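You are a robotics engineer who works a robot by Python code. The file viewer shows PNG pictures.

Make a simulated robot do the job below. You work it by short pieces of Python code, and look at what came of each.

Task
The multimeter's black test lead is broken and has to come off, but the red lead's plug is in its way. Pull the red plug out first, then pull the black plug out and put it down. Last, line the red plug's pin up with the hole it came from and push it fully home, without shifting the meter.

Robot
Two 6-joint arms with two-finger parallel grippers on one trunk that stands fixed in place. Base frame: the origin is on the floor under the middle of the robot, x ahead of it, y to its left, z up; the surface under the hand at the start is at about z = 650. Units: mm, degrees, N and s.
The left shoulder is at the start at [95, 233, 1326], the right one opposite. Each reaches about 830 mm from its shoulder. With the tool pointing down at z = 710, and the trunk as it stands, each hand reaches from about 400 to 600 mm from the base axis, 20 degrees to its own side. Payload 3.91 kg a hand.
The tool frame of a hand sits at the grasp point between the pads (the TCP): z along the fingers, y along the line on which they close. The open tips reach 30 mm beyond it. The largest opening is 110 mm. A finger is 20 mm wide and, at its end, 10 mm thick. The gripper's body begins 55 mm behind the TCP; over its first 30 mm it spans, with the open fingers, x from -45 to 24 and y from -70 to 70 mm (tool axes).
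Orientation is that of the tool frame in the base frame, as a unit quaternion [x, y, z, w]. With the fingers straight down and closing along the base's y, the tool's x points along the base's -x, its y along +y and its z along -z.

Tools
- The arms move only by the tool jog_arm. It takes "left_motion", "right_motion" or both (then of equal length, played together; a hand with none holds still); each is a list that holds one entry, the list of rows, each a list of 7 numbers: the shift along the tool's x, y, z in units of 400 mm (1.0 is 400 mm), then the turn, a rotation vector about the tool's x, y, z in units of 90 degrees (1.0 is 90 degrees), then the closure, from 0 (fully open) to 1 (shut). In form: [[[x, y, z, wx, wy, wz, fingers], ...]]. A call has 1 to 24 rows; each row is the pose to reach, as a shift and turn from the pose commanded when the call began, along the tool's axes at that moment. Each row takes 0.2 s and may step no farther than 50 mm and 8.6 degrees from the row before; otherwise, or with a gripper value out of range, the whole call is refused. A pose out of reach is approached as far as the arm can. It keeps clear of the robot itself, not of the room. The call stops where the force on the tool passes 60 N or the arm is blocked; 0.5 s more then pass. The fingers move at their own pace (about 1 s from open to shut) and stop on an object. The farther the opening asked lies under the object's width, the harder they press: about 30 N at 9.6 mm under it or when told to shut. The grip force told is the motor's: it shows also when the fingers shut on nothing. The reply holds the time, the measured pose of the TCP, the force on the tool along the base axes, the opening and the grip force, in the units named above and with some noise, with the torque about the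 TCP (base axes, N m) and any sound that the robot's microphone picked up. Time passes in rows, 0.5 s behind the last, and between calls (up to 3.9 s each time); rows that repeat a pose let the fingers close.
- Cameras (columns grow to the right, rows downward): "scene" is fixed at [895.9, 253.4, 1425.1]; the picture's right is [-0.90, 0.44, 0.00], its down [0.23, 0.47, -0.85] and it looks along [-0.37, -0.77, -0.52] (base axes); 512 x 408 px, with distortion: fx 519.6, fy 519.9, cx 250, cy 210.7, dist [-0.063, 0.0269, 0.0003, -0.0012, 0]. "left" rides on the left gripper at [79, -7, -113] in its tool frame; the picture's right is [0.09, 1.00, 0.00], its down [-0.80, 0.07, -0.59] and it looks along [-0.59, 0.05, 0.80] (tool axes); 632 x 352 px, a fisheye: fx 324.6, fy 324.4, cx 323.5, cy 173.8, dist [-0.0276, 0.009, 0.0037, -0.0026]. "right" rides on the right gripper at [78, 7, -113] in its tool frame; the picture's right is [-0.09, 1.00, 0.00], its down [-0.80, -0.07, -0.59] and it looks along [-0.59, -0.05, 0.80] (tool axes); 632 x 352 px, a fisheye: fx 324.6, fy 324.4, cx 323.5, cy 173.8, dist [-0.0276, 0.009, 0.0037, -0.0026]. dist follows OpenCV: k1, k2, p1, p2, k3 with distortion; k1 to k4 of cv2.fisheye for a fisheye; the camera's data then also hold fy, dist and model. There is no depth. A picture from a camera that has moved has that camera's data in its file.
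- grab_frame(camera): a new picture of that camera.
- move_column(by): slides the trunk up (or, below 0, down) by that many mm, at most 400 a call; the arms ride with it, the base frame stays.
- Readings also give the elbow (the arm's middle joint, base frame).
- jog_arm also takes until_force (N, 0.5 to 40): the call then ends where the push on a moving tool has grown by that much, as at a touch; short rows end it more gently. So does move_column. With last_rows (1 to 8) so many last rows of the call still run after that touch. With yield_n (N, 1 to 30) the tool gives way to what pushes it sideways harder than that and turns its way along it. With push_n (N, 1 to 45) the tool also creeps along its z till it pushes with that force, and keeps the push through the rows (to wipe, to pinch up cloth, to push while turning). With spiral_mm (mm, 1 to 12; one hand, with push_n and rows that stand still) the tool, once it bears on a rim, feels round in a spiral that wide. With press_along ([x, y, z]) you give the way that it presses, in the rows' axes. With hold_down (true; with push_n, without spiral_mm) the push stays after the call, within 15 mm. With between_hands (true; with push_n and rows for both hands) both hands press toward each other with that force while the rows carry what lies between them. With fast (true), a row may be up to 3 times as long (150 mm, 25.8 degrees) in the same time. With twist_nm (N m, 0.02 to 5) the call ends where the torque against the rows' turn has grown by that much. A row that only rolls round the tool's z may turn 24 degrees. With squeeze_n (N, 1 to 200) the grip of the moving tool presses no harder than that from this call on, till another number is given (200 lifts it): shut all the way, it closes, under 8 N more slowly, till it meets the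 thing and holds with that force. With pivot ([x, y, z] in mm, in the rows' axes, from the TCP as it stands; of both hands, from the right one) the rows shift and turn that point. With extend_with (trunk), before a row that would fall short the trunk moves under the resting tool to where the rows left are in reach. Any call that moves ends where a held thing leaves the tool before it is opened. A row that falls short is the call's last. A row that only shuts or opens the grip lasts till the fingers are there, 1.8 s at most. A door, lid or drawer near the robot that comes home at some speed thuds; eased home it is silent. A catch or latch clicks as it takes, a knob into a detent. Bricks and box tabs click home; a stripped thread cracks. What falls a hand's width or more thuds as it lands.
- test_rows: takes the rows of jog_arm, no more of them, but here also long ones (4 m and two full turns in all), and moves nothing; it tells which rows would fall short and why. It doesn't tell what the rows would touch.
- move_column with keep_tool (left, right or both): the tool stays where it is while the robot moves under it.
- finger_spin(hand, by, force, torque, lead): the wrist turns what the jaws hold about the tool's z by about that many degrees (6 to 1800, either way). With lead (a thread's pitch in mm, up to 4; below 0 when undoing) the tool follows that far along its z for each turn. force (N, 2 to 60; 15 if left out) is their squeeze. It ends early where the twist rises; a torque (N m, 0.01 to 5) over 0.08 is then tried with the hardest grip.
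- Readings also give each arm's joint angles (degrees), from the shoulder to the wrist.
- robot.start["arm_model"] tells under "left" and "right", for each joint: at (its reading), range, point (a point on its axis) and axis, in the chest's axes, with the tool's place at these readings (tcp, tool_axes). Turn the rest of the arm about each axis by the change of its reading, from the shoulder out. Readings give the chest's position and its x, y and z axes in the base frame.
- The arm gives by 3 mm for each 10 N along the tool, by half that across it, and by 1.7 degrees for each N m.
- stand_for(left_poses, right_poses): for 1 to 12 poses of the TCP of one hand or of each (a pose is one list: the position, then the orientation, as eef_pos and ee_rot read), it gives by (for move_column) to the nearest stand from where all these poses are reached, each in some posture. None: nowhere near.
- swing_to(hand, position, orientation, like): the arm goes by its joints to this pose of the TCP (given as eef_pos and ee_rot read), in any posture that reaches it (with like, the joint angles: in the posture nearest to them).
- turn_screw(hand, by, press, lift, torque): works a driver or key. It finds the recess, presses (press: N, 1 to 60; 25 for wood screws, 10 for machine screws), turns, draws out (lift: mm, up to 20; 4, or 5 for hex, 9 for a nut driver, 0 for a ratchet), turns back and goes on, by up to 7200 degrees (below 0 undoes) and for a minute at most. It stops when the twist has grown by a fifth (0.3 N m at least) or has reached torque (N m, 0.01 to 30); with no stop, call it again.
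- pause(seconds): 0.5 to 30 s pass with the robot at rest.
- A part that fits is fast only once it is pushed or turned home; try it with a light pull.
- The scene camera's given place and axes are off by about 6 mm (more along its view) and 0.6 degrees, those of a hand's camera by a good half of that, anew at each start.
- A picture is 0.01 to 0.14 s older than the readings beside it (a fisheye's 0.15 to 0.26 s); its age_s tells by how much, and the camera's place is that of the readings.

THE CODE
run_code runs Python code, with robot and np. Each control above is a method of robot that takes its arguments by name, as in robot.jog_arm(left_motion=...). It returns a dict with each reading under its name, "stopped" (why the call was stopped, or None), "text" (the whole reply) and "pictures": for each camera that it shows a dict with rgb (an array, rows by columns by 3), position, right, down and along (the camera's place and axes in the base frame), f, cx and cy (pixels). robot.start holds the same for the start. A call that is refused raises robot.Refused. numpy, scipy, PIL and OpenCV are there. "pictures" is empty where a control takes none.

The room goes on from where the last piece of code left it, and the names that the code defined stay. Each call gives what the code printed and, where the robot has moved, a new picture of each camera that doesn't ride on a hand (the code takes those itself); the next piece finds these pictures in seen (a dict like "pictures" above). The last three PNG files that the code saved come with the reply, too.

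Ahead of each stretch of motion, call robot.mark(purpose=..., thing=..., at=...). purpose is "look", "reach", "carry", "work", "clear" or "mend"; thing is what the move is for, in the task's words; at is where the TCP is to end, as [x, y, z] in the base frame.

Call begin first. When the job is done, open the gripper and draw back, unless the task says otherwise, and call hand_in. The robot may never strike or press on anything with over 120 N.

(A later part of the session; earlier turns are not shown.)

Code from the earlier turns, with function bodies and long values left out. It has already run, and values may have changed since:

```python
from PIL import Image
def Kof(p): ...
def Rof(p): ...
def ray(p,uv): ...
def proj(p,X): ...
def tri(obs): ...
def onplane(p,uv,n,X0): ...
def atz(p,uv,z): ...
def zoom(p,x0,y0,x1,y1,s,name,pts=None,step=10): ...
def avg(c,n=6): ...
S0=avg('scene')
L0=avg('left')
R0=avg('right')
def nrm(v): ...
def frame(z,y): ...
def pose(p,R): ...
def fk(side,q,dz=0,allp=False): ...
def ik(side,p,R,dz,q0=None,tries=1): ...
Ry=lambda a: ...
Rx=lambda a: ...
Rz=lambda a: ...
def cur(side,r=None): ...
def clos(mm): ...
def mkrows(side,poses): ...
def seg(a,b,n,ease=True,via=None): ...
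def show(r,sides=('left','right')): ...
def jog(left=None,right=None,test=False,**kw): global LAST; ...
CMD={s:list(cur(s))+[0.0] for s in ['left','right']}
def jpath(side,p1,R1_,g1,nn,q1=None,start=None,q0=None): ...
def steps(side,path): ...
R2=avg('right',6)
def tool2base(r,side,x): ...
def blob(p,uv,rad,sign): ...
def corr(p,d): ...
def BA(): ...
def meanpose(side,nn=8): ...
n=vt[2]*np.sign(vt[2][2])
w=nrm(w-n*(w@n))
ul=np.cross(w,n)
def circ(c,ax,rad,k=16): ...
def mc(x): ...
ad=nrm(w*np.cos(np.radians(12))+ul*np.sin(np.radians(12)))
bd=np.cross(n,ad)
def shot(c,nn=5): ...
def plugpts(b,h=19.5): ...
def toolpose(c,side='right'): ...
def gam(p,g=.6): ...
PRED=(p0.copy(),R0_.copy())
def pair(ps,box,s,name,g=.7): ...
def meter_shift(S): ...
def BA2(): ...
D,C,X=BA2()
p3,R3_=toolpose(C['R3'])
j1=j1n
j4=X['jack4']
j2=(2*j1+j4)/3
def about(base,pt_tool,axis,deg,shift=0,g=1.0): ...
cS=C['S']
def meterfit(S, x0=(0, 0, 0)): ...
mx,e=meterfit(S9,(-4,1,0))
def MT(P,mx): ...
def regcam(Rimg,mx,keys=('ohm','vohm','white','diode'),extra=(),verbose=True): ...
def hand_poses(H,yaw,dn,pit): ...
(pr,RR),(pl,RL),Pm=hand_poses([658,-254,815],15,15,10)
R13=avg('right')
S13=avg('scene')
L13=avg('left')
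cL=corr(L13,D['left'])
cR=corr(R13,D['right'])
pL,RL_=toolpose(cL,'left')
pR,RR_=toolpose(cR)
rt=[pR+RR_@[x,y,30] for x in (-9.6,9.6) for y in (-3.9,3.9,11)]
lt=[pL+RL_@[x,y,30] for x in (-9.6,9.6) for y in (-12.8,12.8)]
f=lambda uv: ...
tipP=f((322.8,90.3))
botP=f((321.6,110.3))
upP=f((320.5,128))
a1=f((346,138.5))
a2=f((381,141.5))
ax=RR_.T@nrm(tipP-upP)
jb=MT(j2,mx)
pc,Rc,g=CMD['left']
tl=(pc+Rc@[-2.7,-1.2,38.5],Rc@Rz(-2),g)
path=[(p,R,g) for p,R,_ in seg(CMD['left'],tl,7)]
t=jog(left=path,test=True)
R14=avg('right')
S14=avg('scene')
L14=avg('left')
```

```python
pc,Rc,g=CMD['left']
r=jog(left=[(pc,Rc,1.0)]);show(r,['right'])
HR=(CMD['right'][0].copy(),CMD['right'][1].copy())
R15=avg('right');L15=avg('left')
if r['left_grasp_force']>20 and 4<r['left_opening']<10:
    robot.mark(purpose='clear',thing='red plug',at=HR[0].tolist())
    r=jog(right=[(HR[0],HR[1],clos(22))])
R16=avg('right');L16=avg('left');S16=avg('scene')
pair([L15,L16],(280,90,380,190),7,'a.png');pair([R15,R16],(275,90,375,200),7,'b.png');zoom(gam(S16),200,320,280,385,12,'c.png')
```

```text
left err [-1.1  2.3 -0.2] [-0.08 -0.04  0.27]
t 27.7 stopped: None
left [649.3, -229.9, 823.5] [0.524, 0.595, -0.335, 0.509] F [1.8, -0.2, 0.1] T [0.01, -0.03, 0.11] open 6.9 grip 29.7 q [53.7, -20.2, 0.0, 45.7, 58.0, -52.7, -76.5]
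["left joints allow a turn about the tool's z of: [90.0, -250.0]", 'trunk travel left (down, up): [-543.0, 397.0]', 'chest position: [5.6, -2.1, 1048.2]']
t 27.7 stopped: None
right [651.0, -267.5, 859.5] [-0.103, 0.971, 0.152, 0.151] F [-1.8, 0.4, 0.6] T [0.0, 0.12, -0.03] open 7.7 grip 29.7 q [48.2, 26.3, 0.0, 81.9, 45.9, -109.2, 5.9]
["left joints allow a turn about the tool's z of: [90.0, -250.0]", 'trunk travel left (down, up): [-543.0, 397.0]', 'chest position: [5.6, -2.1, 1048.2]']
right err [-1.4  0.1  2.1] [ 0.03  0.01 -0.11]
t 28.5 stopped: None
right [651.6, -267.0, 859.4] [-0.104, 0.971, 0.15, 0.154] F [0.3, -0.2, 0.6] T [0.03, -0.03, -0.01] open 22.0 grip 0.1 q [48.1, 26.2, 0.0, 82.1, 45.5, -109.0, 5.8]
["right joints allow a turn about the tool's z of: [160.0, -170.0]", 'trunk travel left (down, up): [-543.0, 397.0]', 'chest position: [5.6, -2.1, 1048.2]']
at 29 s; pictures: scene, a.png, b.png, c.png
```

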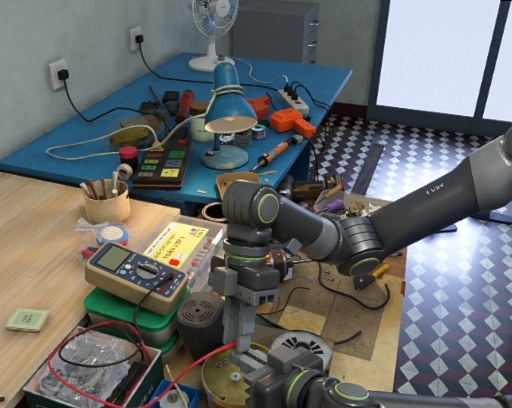

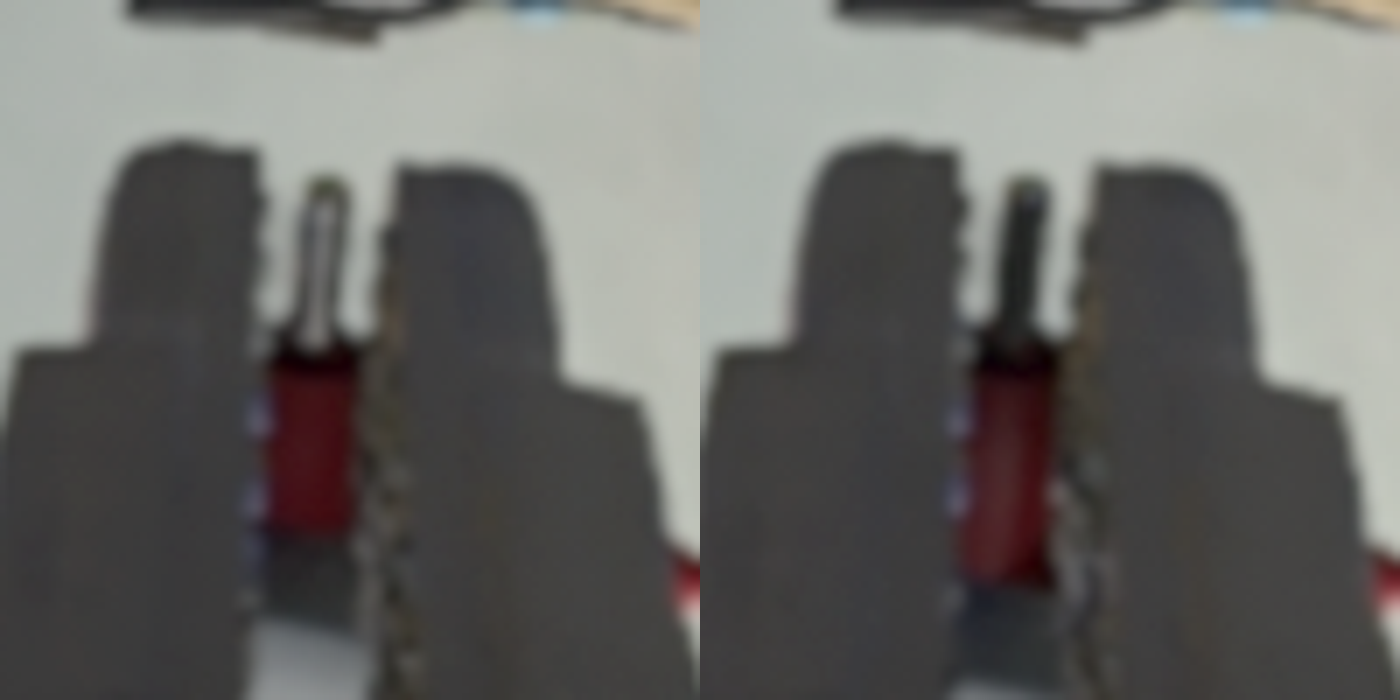

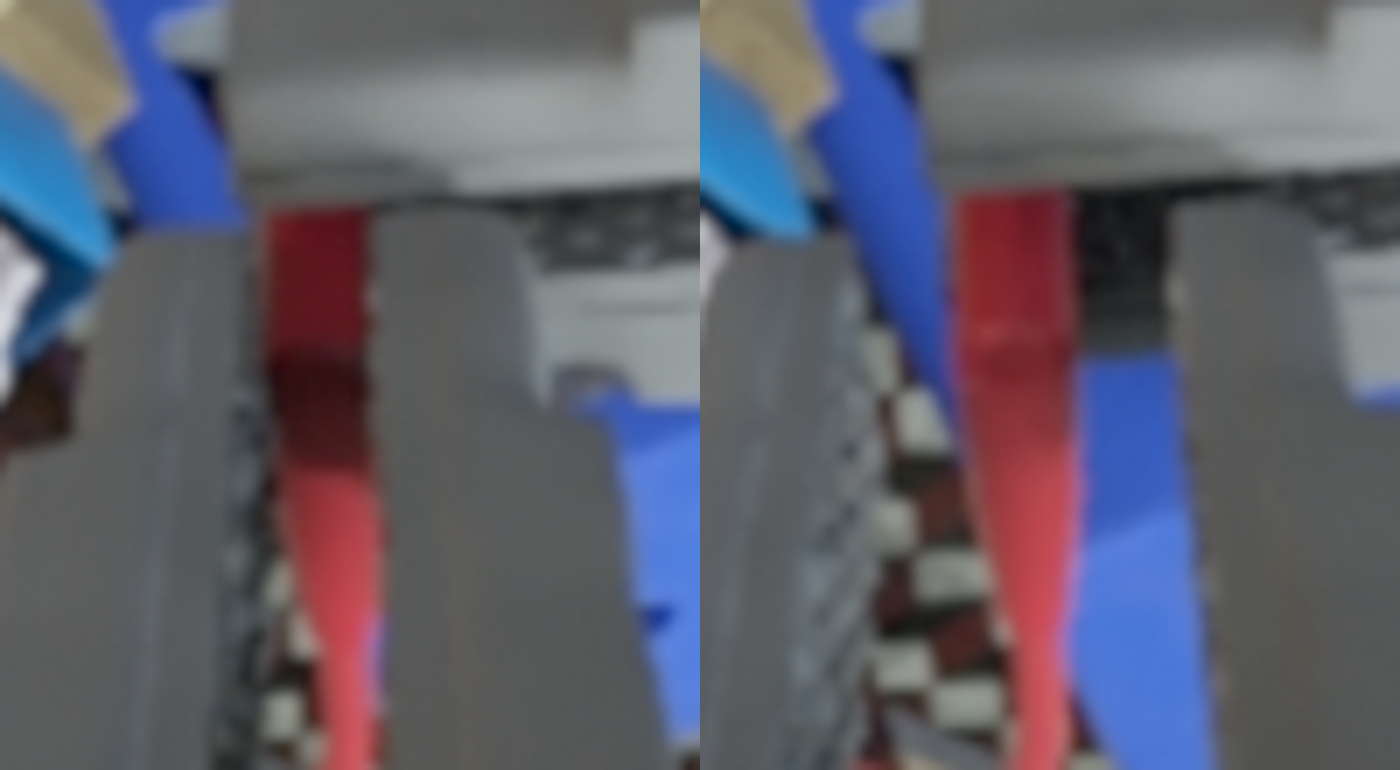

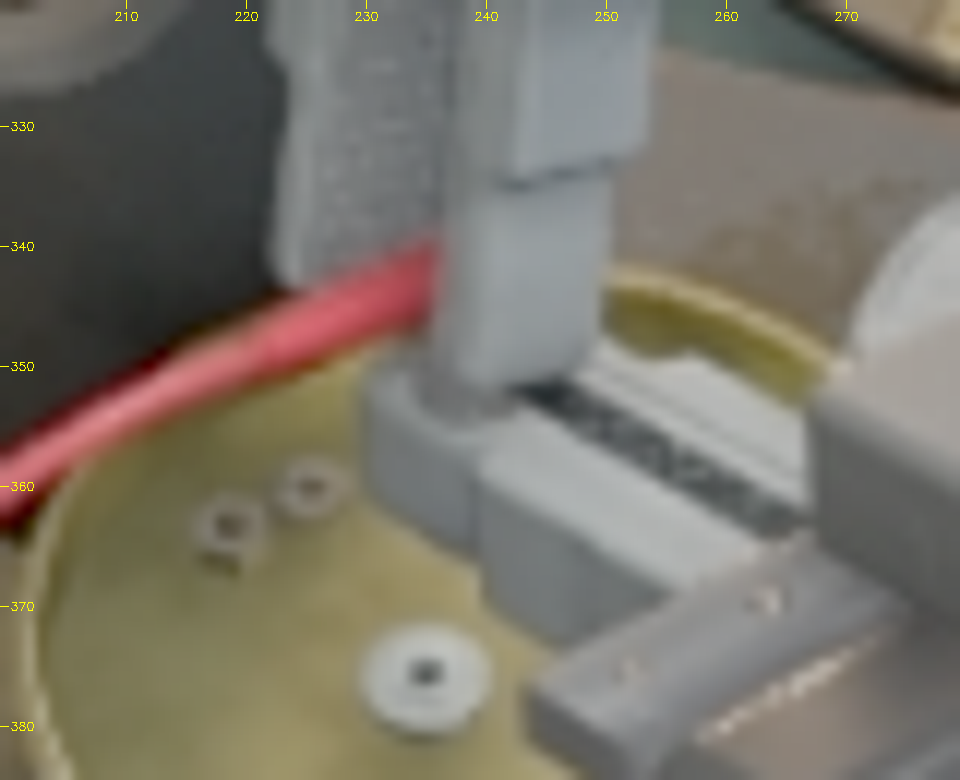

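```python
OFF=PRED[0]-p3;print(OFF)
ab=nrm(w*np.cos(np.radians(13))+ul*np.sin(np.radians(13)));bb=np.cross(n,ab)
Rb=frame(-n,bb)@Ry(-6);pb=jb+5*ab+4.2*n-30*Rb[:,2]+OFF
cup=Pm[:,2];g=clos(22)
up=(HR[0]+19*cup,HR[1],g)
path=[(HR[0]+5*cup,HR[1],g),(HR[0]+13*cup,HR[1],g),up]+jpath('right',pb+24*n,Rb,g,13,start=up)
steps('right',path);t=jog(right=path,test=True);print(t)
if t.startswith('every'):
    robot.mark(purpose='reach',thing='black plug',at=pb.tolist())
    r=jog(right=path);show(r,['left'])
R17=avg('right');S17=avg('scene');L17=avg('left')
c17=regcam(R17,mx)
bp=np.vstack([circ(jb,n,3.5),[jb+9*n+ab*t for t in (0,10,20,30)],[MT(j1,mx)]])
zoom(gam(R17),260,50,390,170,8,'a.png',pts=proj(c17,bp));zoom(gam(L17),260,60,380,140,10,'b.png')
```

```text
[ 1.84359474 -0.60935709 -1.11987043]
ik 0.0 [  50.   28.    0.   80.   47. -110.    5.] 0.0 [  56.   38.    0.   57.   26. -102.  -41.]
[ 653. -269.  862.] [ 0.27  0.32 -0.91] 5.0 0.0
[ 652. -271.  870.] [ 0.27  0.32 -0.91] 8.0 0.0
[ 651. -273.  875.] [ 0.27  0.32 -0.91] 6.0 0.0
[ 654. -280.  874.] [ 0.27  0.31 -0.91] 8.1 1.3
[ 658. -291.  873.] [ 0.28  0.28 -0.92] 11.7 1.9
[ 663. -305.  872.] [ 0.28  0.25 -0.92] 14.7 2.4
[ 668. -321.  870.] [ 0.29  0.22 -0.93] 17.0 2.8
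[ 673. -339.  869.] [ 0.29  0.18 -0.94] 18.8 3.1
[ 677. -358.  868.] [ 0.29  0.14 -0.95] 19.9 3.3
[ 680. -379.  867.] [ 0.29  0.09 -0.95] 20.4 3.4
[ 682. -399.  866.] [ 0.29  0.05 -0.96] 20.2 3.4
[ 683. -418.  865.] [ 0.28  0.01 -0.96] 19.2 3.3
[ 683. -435.  865.] [ 0.28 -0.02 -0.96] 17.6 3.0
[ 682. -451.  865.] [ 0.27 -0.05 -0.96] 15.3 2.6
[ 682. -463.  865.] [ 0.26 -0.08 -0.96] 12.3 2.1
[ 681. -471.  866.] [ 0.26 -0.1  -0.96] 8.5 1.5
every row is in reach
right err [-1.1 -0.7  2.9] [ 0.07 -0.08  0.06]
t 32.2 stopped: None
right [679.8, -472.2, 868.5] [-0.275, 0.951, -0.082, 0.111] F [-0.5, -0.1, 0.4] T [0.02, 0.02, 0.02] open 22.0 grip 0.0 q [54.7, 38.8, 0.0, 60.4, 27.5, -103.4, -39.5]
["right joints allow a turn about the tool's z of: [210.0, -130.0]", 'trunk travel left (down, up): [-543.0, 397.0]', 'chest position: [5.5, -3.5, 1049.6]']
t 32.2 stopped: None
left [648.8, -231.3, 823.4] [0.525, 0.594, -0.337, 0.509] F [-0.5, -0.3, 0.6] T [-0.01, -0.01, -0.02] open 6.9 grip 29.8 q [53.7, -20.2, 0.0, 45.9, 58.0, -52.9, -76.5]
["right joints allow a turn about the tool's z of: [210.0, -130.0]", 'trunk travel left (down, up): [-543.0, 397.0]', 'chest position: [5.5, -3.5, 1049.6]']
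reg [ 1.63  0.4   0.83  0.04 -0.05  0.01] [-0.   0.1  0.1  0.   0.   0.1  0.1 -0.1 -0.1 -0. ]
at 32 s; pictures: scene, a.png, b.png
```

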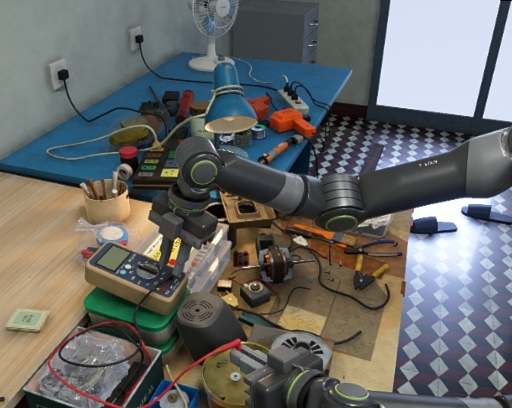

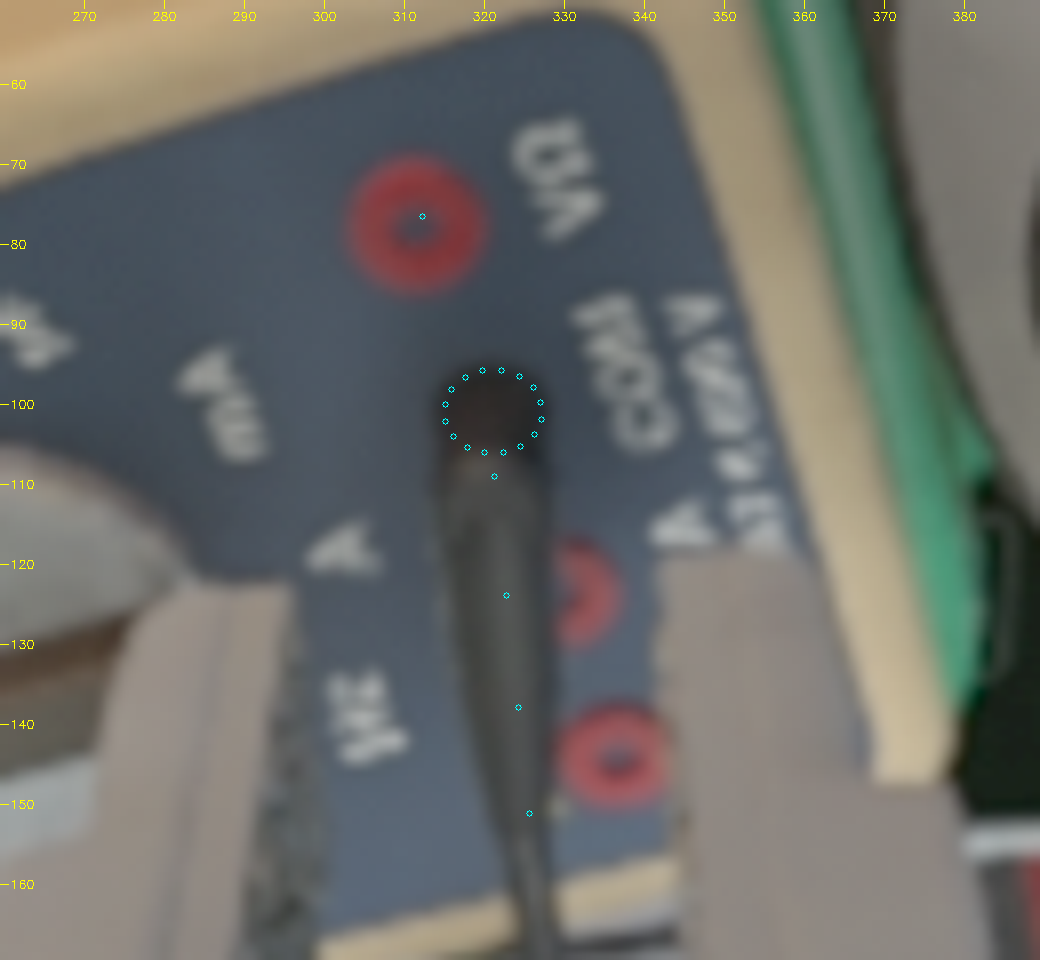

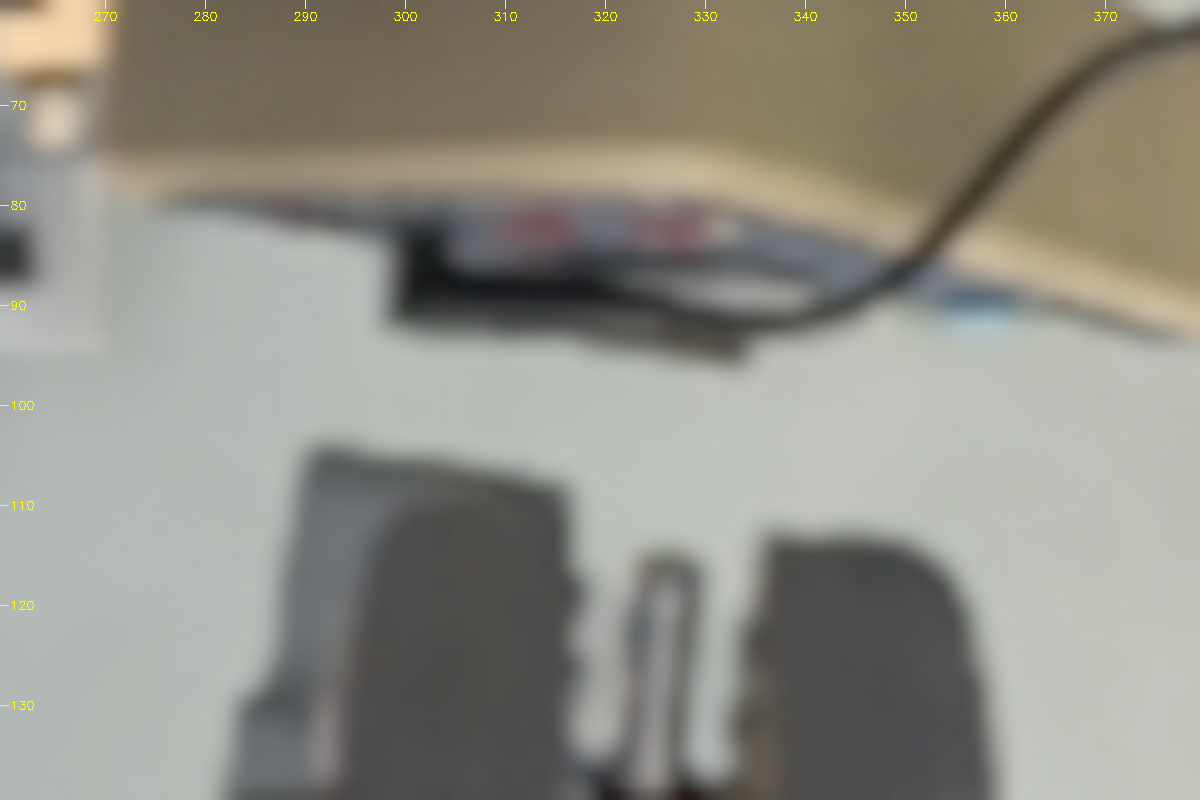

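```python
p17,R17_=toolpose(c17);print(p17-CMD['right'][0])
jr=onplane(c17,(311.5,77.6),n,MT(j1,mx));print(jr-MT(j1,mx));j1=j1+(jr-MT(j1,mx));j2=(2*j1+j4)/3;jb=MT(j2,mx)
pb=jb+4*ab+4.2*n-30*Rb[:,2]-(p17-CMD['right'][0])
g=clos(17)
path=[(p,R,g) for p,R,_ in seg(CMD['right'],(pb,Rb,g),6,via=pb+14*n)]
robot.mark(purpose='reach',thing='black plug',at=pb.tolist())
r=jog(right=path)
R18=avg('right');S18=avg('scene');L18=avg('left')
c18=regcam(R18,mx);p18,R18_=toolpose(c18);print(R18_.T@(jb-p18))
zoom(gam(R18),260,70,390,190,8,'a.png');zoom(gam(L18),260,60,380,140,10,'b.png')
```

```text
[-1.60598213  0.16284156  1.63498708]
[ 0.78351885 -0.09166658  0.14907418]
right err [-2.3  0.2  0.2] [ 0.07 -0.08  0.06]
t 33.8 stopped: None
right [682.0, -475.1, 842.0] [-0.275, 0.951, -0.082, 0.111] F [-0.3, 1.0, -0.7] T [0.0, -0.02, 0.02] open 16.7 grip 0.1 q [53.2, 38.0, 0.0, 58.2, 27.0, -99.8, -40.4]
["right joints allow a turn about the tool's z of: [210.0, -130.0]", 'trunk travel left (down, up): [-543.0, 397.0]', 'chest position: [5.6, -3.5, 1049.6]']
reg [-0.77  0.31  0.77 -0.01  0.09  0.07] [ 0.1  0.  -0.1 -0.1  0.4  0.6 -0.2 -0.  -0.3 -0.3]
[ 3.22412699 -0.20384026 31.64469751]
at 34 s; pictures: scene, a.png, b.png
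```

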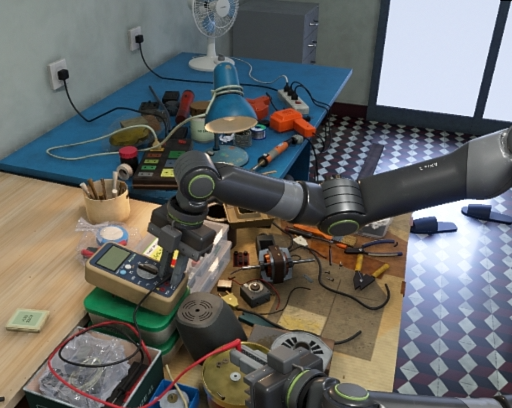

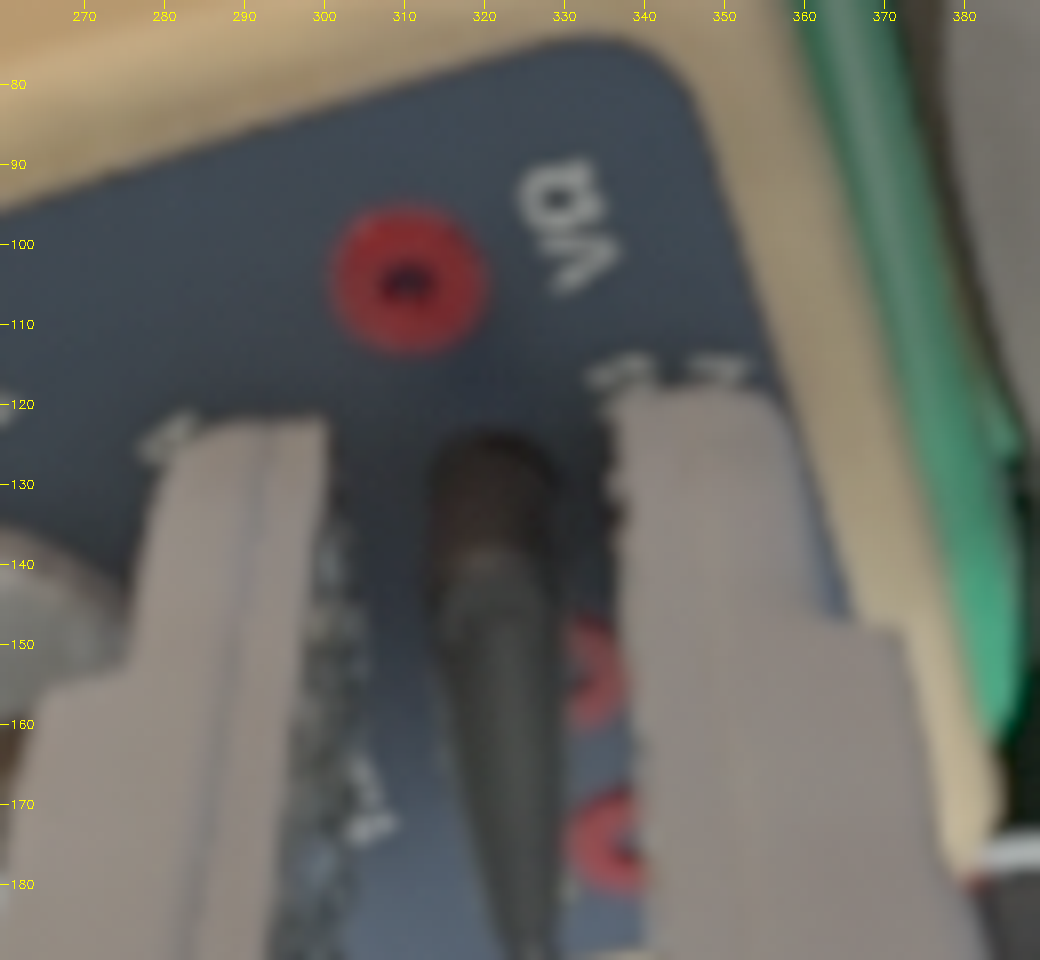

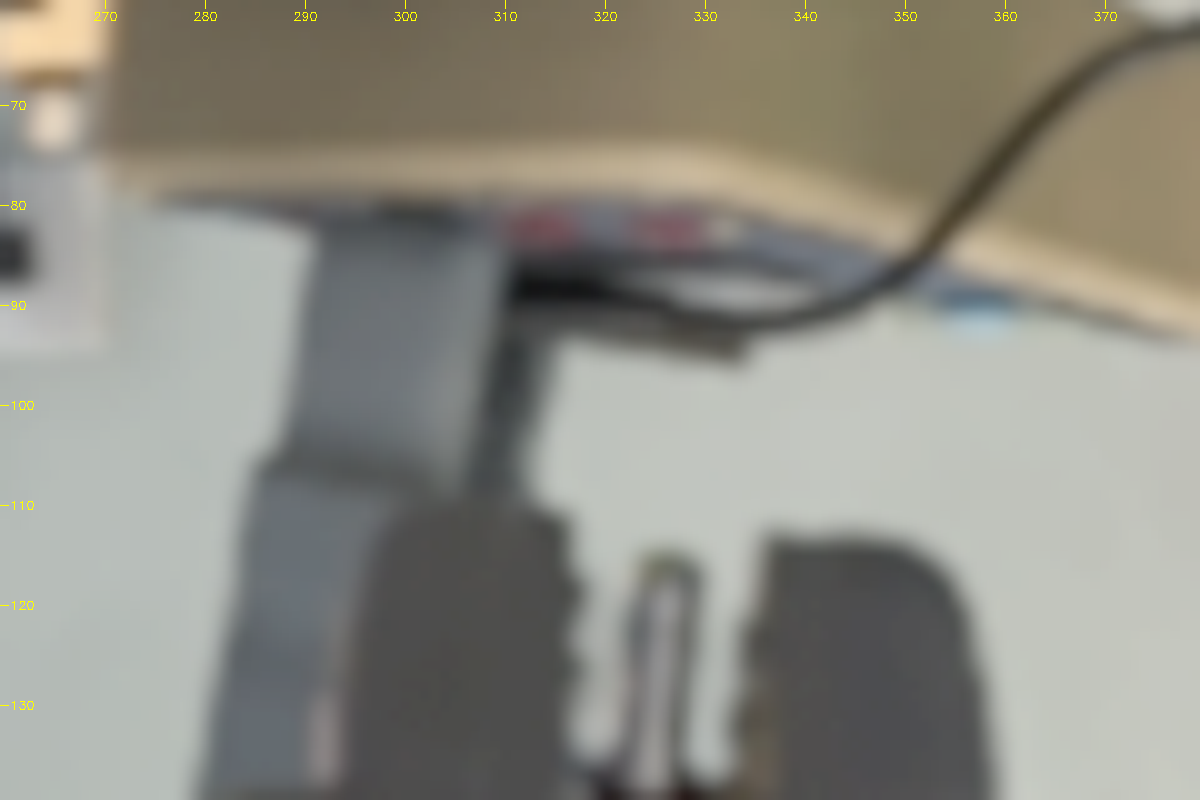

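```python
PB=(pb.copy(),Rb.copy())
r=jog(right=[(pb,Rb,1.0)])
JB=np.array([3.2,0,31.6])
robot.mark(purpose='work',thing='black plug',at=(pb+5*n+4.5*ul).tolist())
seq=[(1.5,1.3,0),(3,2.6,1),(4,3.6,3),(5,4.5,5),(5,4.5,2),(5,4.5,0)]
r=jog(right=[about(PB,JB,n,a,n*h+ul*e) for h,e,a in seq])
R19=avg('right');S19=avg('scene');L19=avg('left')
print(meter_shift(S19),meterfit(S19,mx))
pair([R18,R19],(270,80,370,180),7,'a.png');pair([L18,L19],(250,50,390,120),5,'b.png');pair([S0,S19],(75,225,205,335),5,'c.png',g=.6)
```

```text
right err [-1.7  1.   0.6] [0.15 0.09 0.14]
t 34.3 stopped: None
right [682.6, -474.3, 842.4] [-0.276, 0.952, -0.081, 0.11] F [-0.6, 1.4, 2.0] T [0.06, 0.04, 0.02] open 7.8 grip 30.0 q [53.3, 38.0, 0.0, 58.0, 27.0, -99.9, -40.4]
["right joints allow a turn about the tool's z of: [210.0, -130.0]", 'trunk travel left (down, up): [-543.0, 397.0]', 'chest position: [5.4, -3.3, 1049.6]']
right err [-3.5  0.5  1.6] [0.11 0.2  0.13]
t 35.8 stopped: None
right [683.1, -477.2, 849.3] [-0.276, 0.952, -0.081, 0.109] F [0.1, 0.9, -0.5] T [0.02, -0.01, 0.02] open 7.7 grip 30.0 q [54.2, 38.3, 0.0, 57.2, 26.9, -100.2, -40.9]
["right joints allow a turn about the tool's z of: [210.0, -130.0]", 'trunk travel left (down, up): [-543.0, 397.0]', 'chest position: [5.6, -3.4, 1049.6]', 'heard: pop']
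[[0.92, 0.66], [1.75, 0.42], [2.74, -1.04], [0.17, 3.28]] (array([-2.61442684,  0.8654662 ,  2.7322549 ]), np.float64(12.866324785632887))
at 36 s; pictures: scene, a.png, b.png, c.png
```

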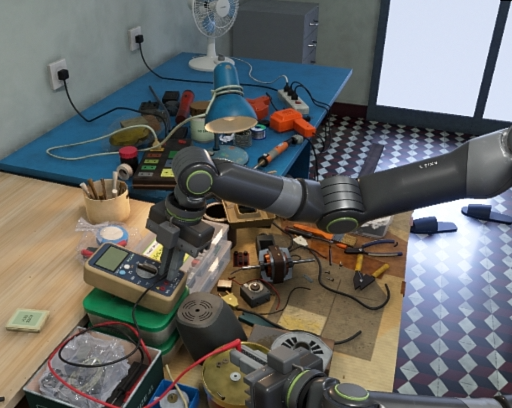

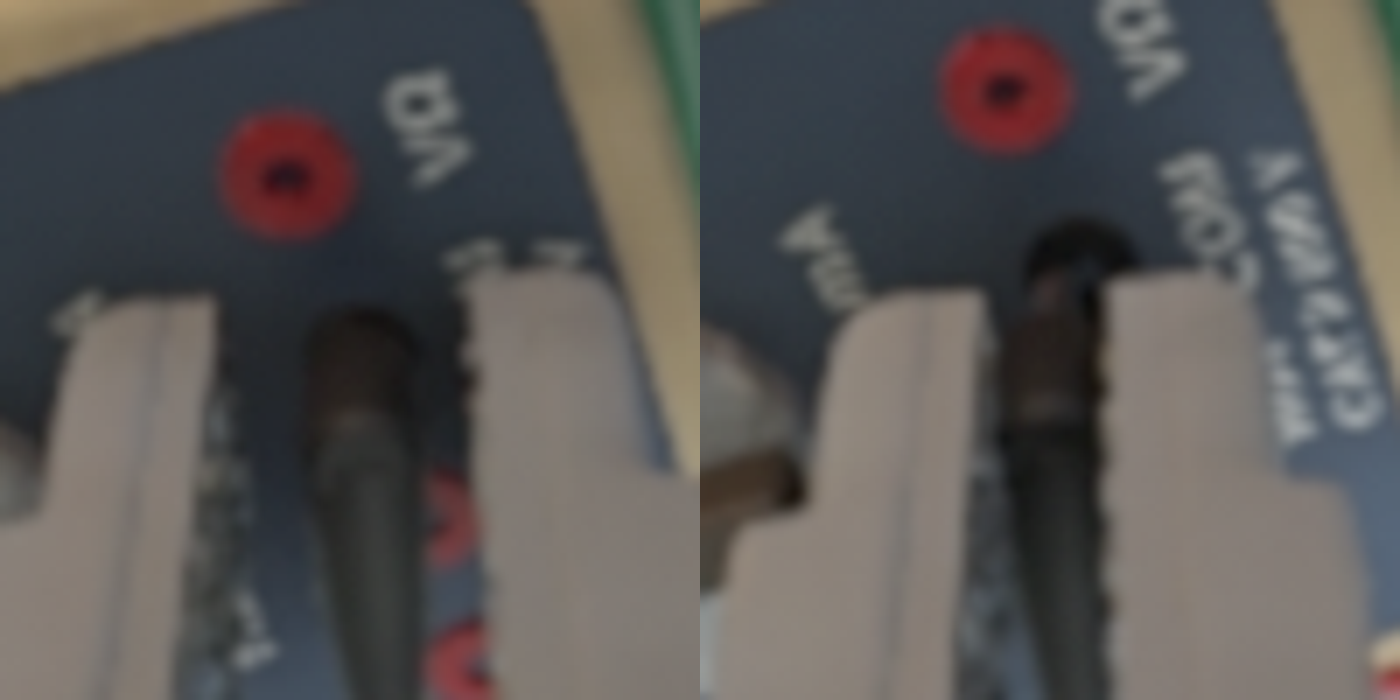

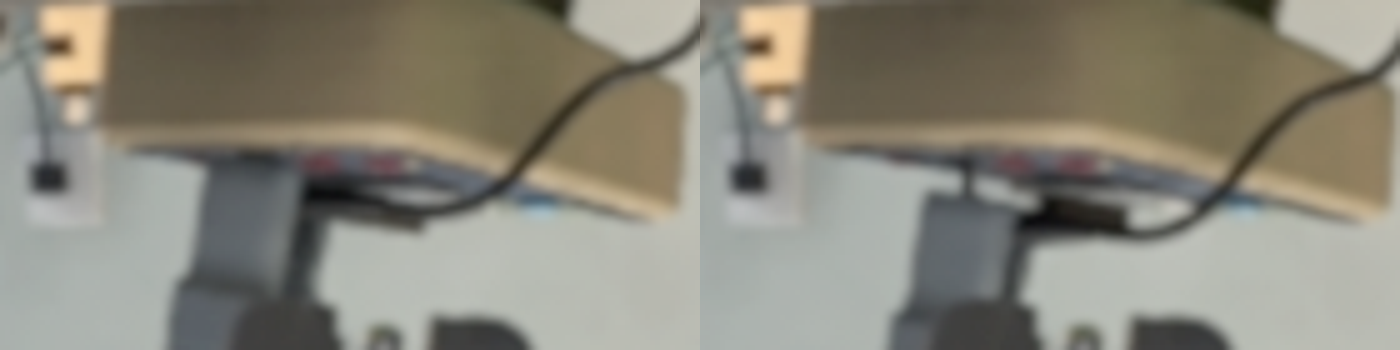

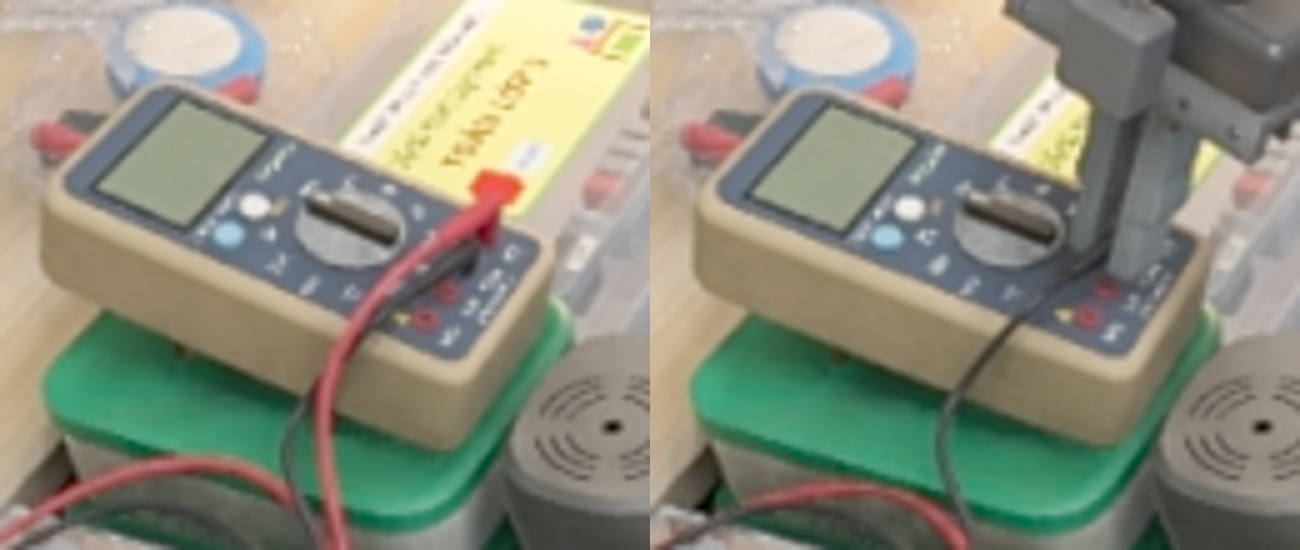

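```python
mx,_=meterfit(S19,mx)
sp=X['spk'];print(sp)
cp=np.vstack([circ(sp,np.array([0,0,1.]),21.5,24),circ(sp,np.array([0,0,1.]),30,24)])
def zarr(p,c,cen,hw,s,pts):
    u,v=proj(c,cen)[0].astype(int);zoom(gam(p),u-hw,v-hw,u+hw,v+hw,s,'t.png',pts=proj(c,pts),step=50);return np.array(Image.open('t.png').resize((480,480)))
a=np.vstack([np.hstack([zarr(S0,cS,sp,30,8,cp),zarr(L0,C['L0'],sp,30,8,cp),zarr(R2,C['R2'],sp,60,4,cp)]),np.hstack([zarr(R13,cR,sp,60,4,cp),zarr(L13,cL,sp,60,4,cp),zarr(R0,C['R0'],sp,30,8,cp)])])
import os;os.remove('t.png')
Image.fromarray(a).save('a.png')
zoom(gam(S19,.8),0,200,340,408,4,'c.png',step=20)
```

```text
[ 660.24649173 -421.01745214  770.03529498]
at 36 s; pictures: a.png, c.png
```

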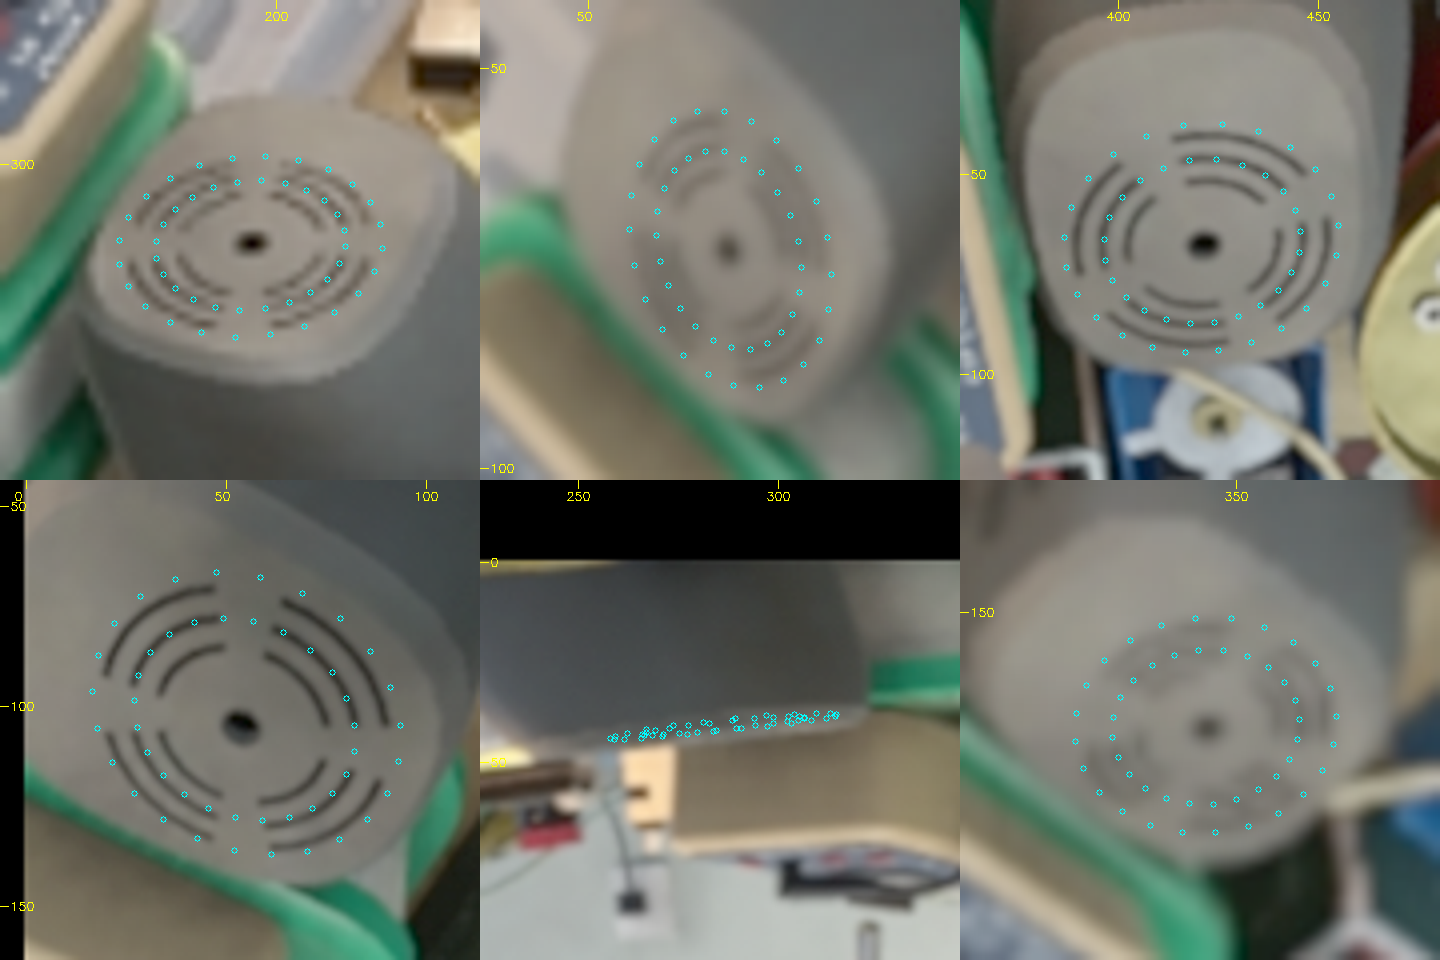

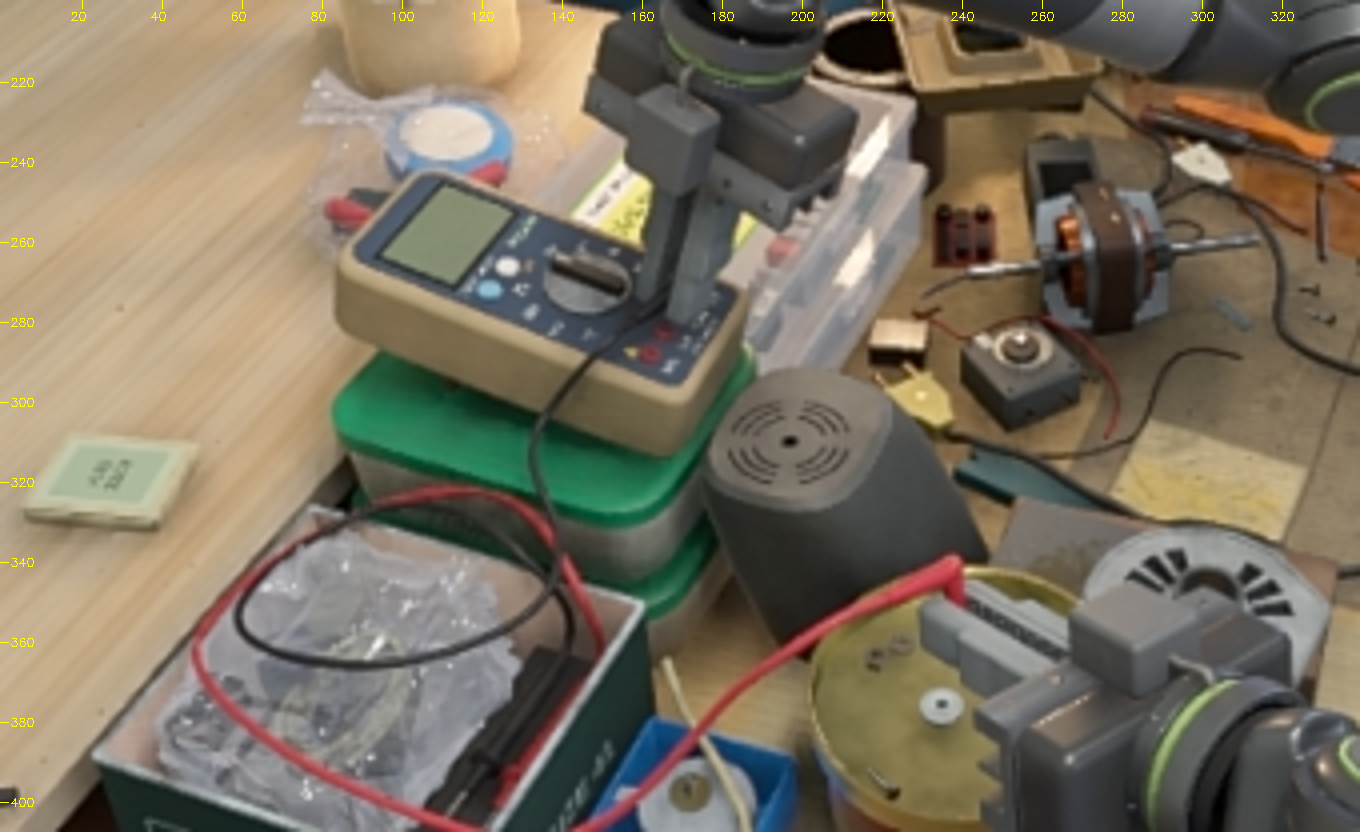

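```python
a22=np.array([np.cos(np.radians(22)),np.sin(np.radians(22)),0]);Z=np.array([0,0,1.])
Rd=frame(-Z,np.cross(Z,a22))@Ry(-6)
OFF=np.array([1.8,-0.4,-1.0])
pd=np.array([638,-432,771.5])-Rd@JB+OFF
pc,Rc,_=CMD['right']
up=(pc+14*n,Rc,1.0);over=(pd+16*Z,Rd,1.0)
path=[(pc+4*n,Rc,1.0),(pc+10*n,Rc,1.0)]+seg((pc+10*n,Rc,1.0),over,10,via=[pd[0]+8,pd[1]-6,pc[2]+35])
steps('right',path);print([mc(p+R@(JB+[0,0,12])).tolist() for p,R,g in path]);t=jog(right=path,test=True);print(t)
if t.startswith('every'):
    robot.mark(purpose='carry',thing='black plug',at=pd.tolist())
    r=jog(right=path)
    if r['stopped'] is None and r['right_grasp_force']>20:
        r=jog(right=[(pd+h*Z,Rd,1.0) for h in (12,8,5,2.5,0.5)],until_force=2.5)
R20=avg('right');S20=avg('scene');L20=avg('left')
zoom(gam(R20),230,50,420,220,6,'a.png');zoom(gam(L20),220,0,400,110,7,'b.png');zoom(gam(S20,.8),0,200,340,408,4,'c.png',step=20)
```

```text
[ 686. -477.  852.] [ 0.26 -0.1  -0.96] 4.0 0.0
[ 685. -476.  857.] [ 0.26 -0.1  -0.96] 6.0 0.0
[ 681. -472.  860.] [ 0.25 -0.09 -0.97] 6.4 0.9
[ 675. -466.  863.] [ 0.23 -0.08 -0.97] 8.8 1.4
[ 668. -459.  864.] [ 0.21 -0.07 -0.97] 9.7 1.7
[ 661. -453.  864.] [ 0.19 -0.05 -0.98] 9.6 2.0
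[ 655. -446.  860.] [ 0.17 -0.03 -0.98] 9.5 2.1
[ 650. -441.  854.] [ 0.15 -0.01 -0.99] 9.9 2.1
[ 646. -437.  845.] [ 0.13  0.   -0.99] 10.5 2.0
[ 643. -435.  835.] [ 0.12  0.02 -0.99] 10.8 1.7
[ 641. -433.  825.] [ 0.11  0.03 -0.99] 9.8 1.4
[ 640. -432.  818.] [ 0.1   0.04 -0.99] 7.1 0.9
[[19.0, 1.8, -1.6], [19.0, 1.8, 4.4], [19.0, -3.9, 8.3], [18.9, -12.2, 12.9], [18.7, -22.2, 16.7], [18.5, -32.9, 18.3], [18.2, -43.5, 17.0], [17.8, -53.5, 12.4], [17.4, -62.2, 5.2], [17.1, -69.3, -3.5], [16.7, -74.6, -12.0], [16.5, -78.0, -18.5]]
every row is in reach
right err [-1.2  3.6  1.1] [ 0.14 -0.16  0.17]
t 38.7 stopped: None
right [638.5, -428.8, 819.4] [-0.192, 0.98, 0.011, 0.053] F [1.1, -0.3, -0.4] T [0.01, -0.02, -0.04] open 7.7 grip 29.5 q [48.6, 36.8, 0.0, 65.9, 35.0, -111.3, -23.8]
["right joints allow a turn about the tool's z of: [190.0, -140.0]", 'trunk travel left (down, up): [-543.0, 397.0]', 'chest position: [5.5, -3.4, 1049.6]']
right err [-1.9  2.2  0.4] [ 0.14 -0.16  0.17]
t 40.0 stopped: None
right [637.8, -430.2, 803.2] [-0.192, 0.98, 0.011, 0.053] F [0.2, 0.4, 0.3] T [0.0, -0.03, 0.04] open 7.7 grip 29.2 q [47.3, 36.2, 0.0, 65.3, 34.4, -109.4, -24.3]
["right joints allow a turn about the tool's z of: [190.0, -140.0]", 'trunk travel left (down, up): [-543.0, 397.0]', 'chest position: [5.4, -3.4, 1049.6]']
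at 40 s; pictures: scene, a.png, b.png, c.png
```

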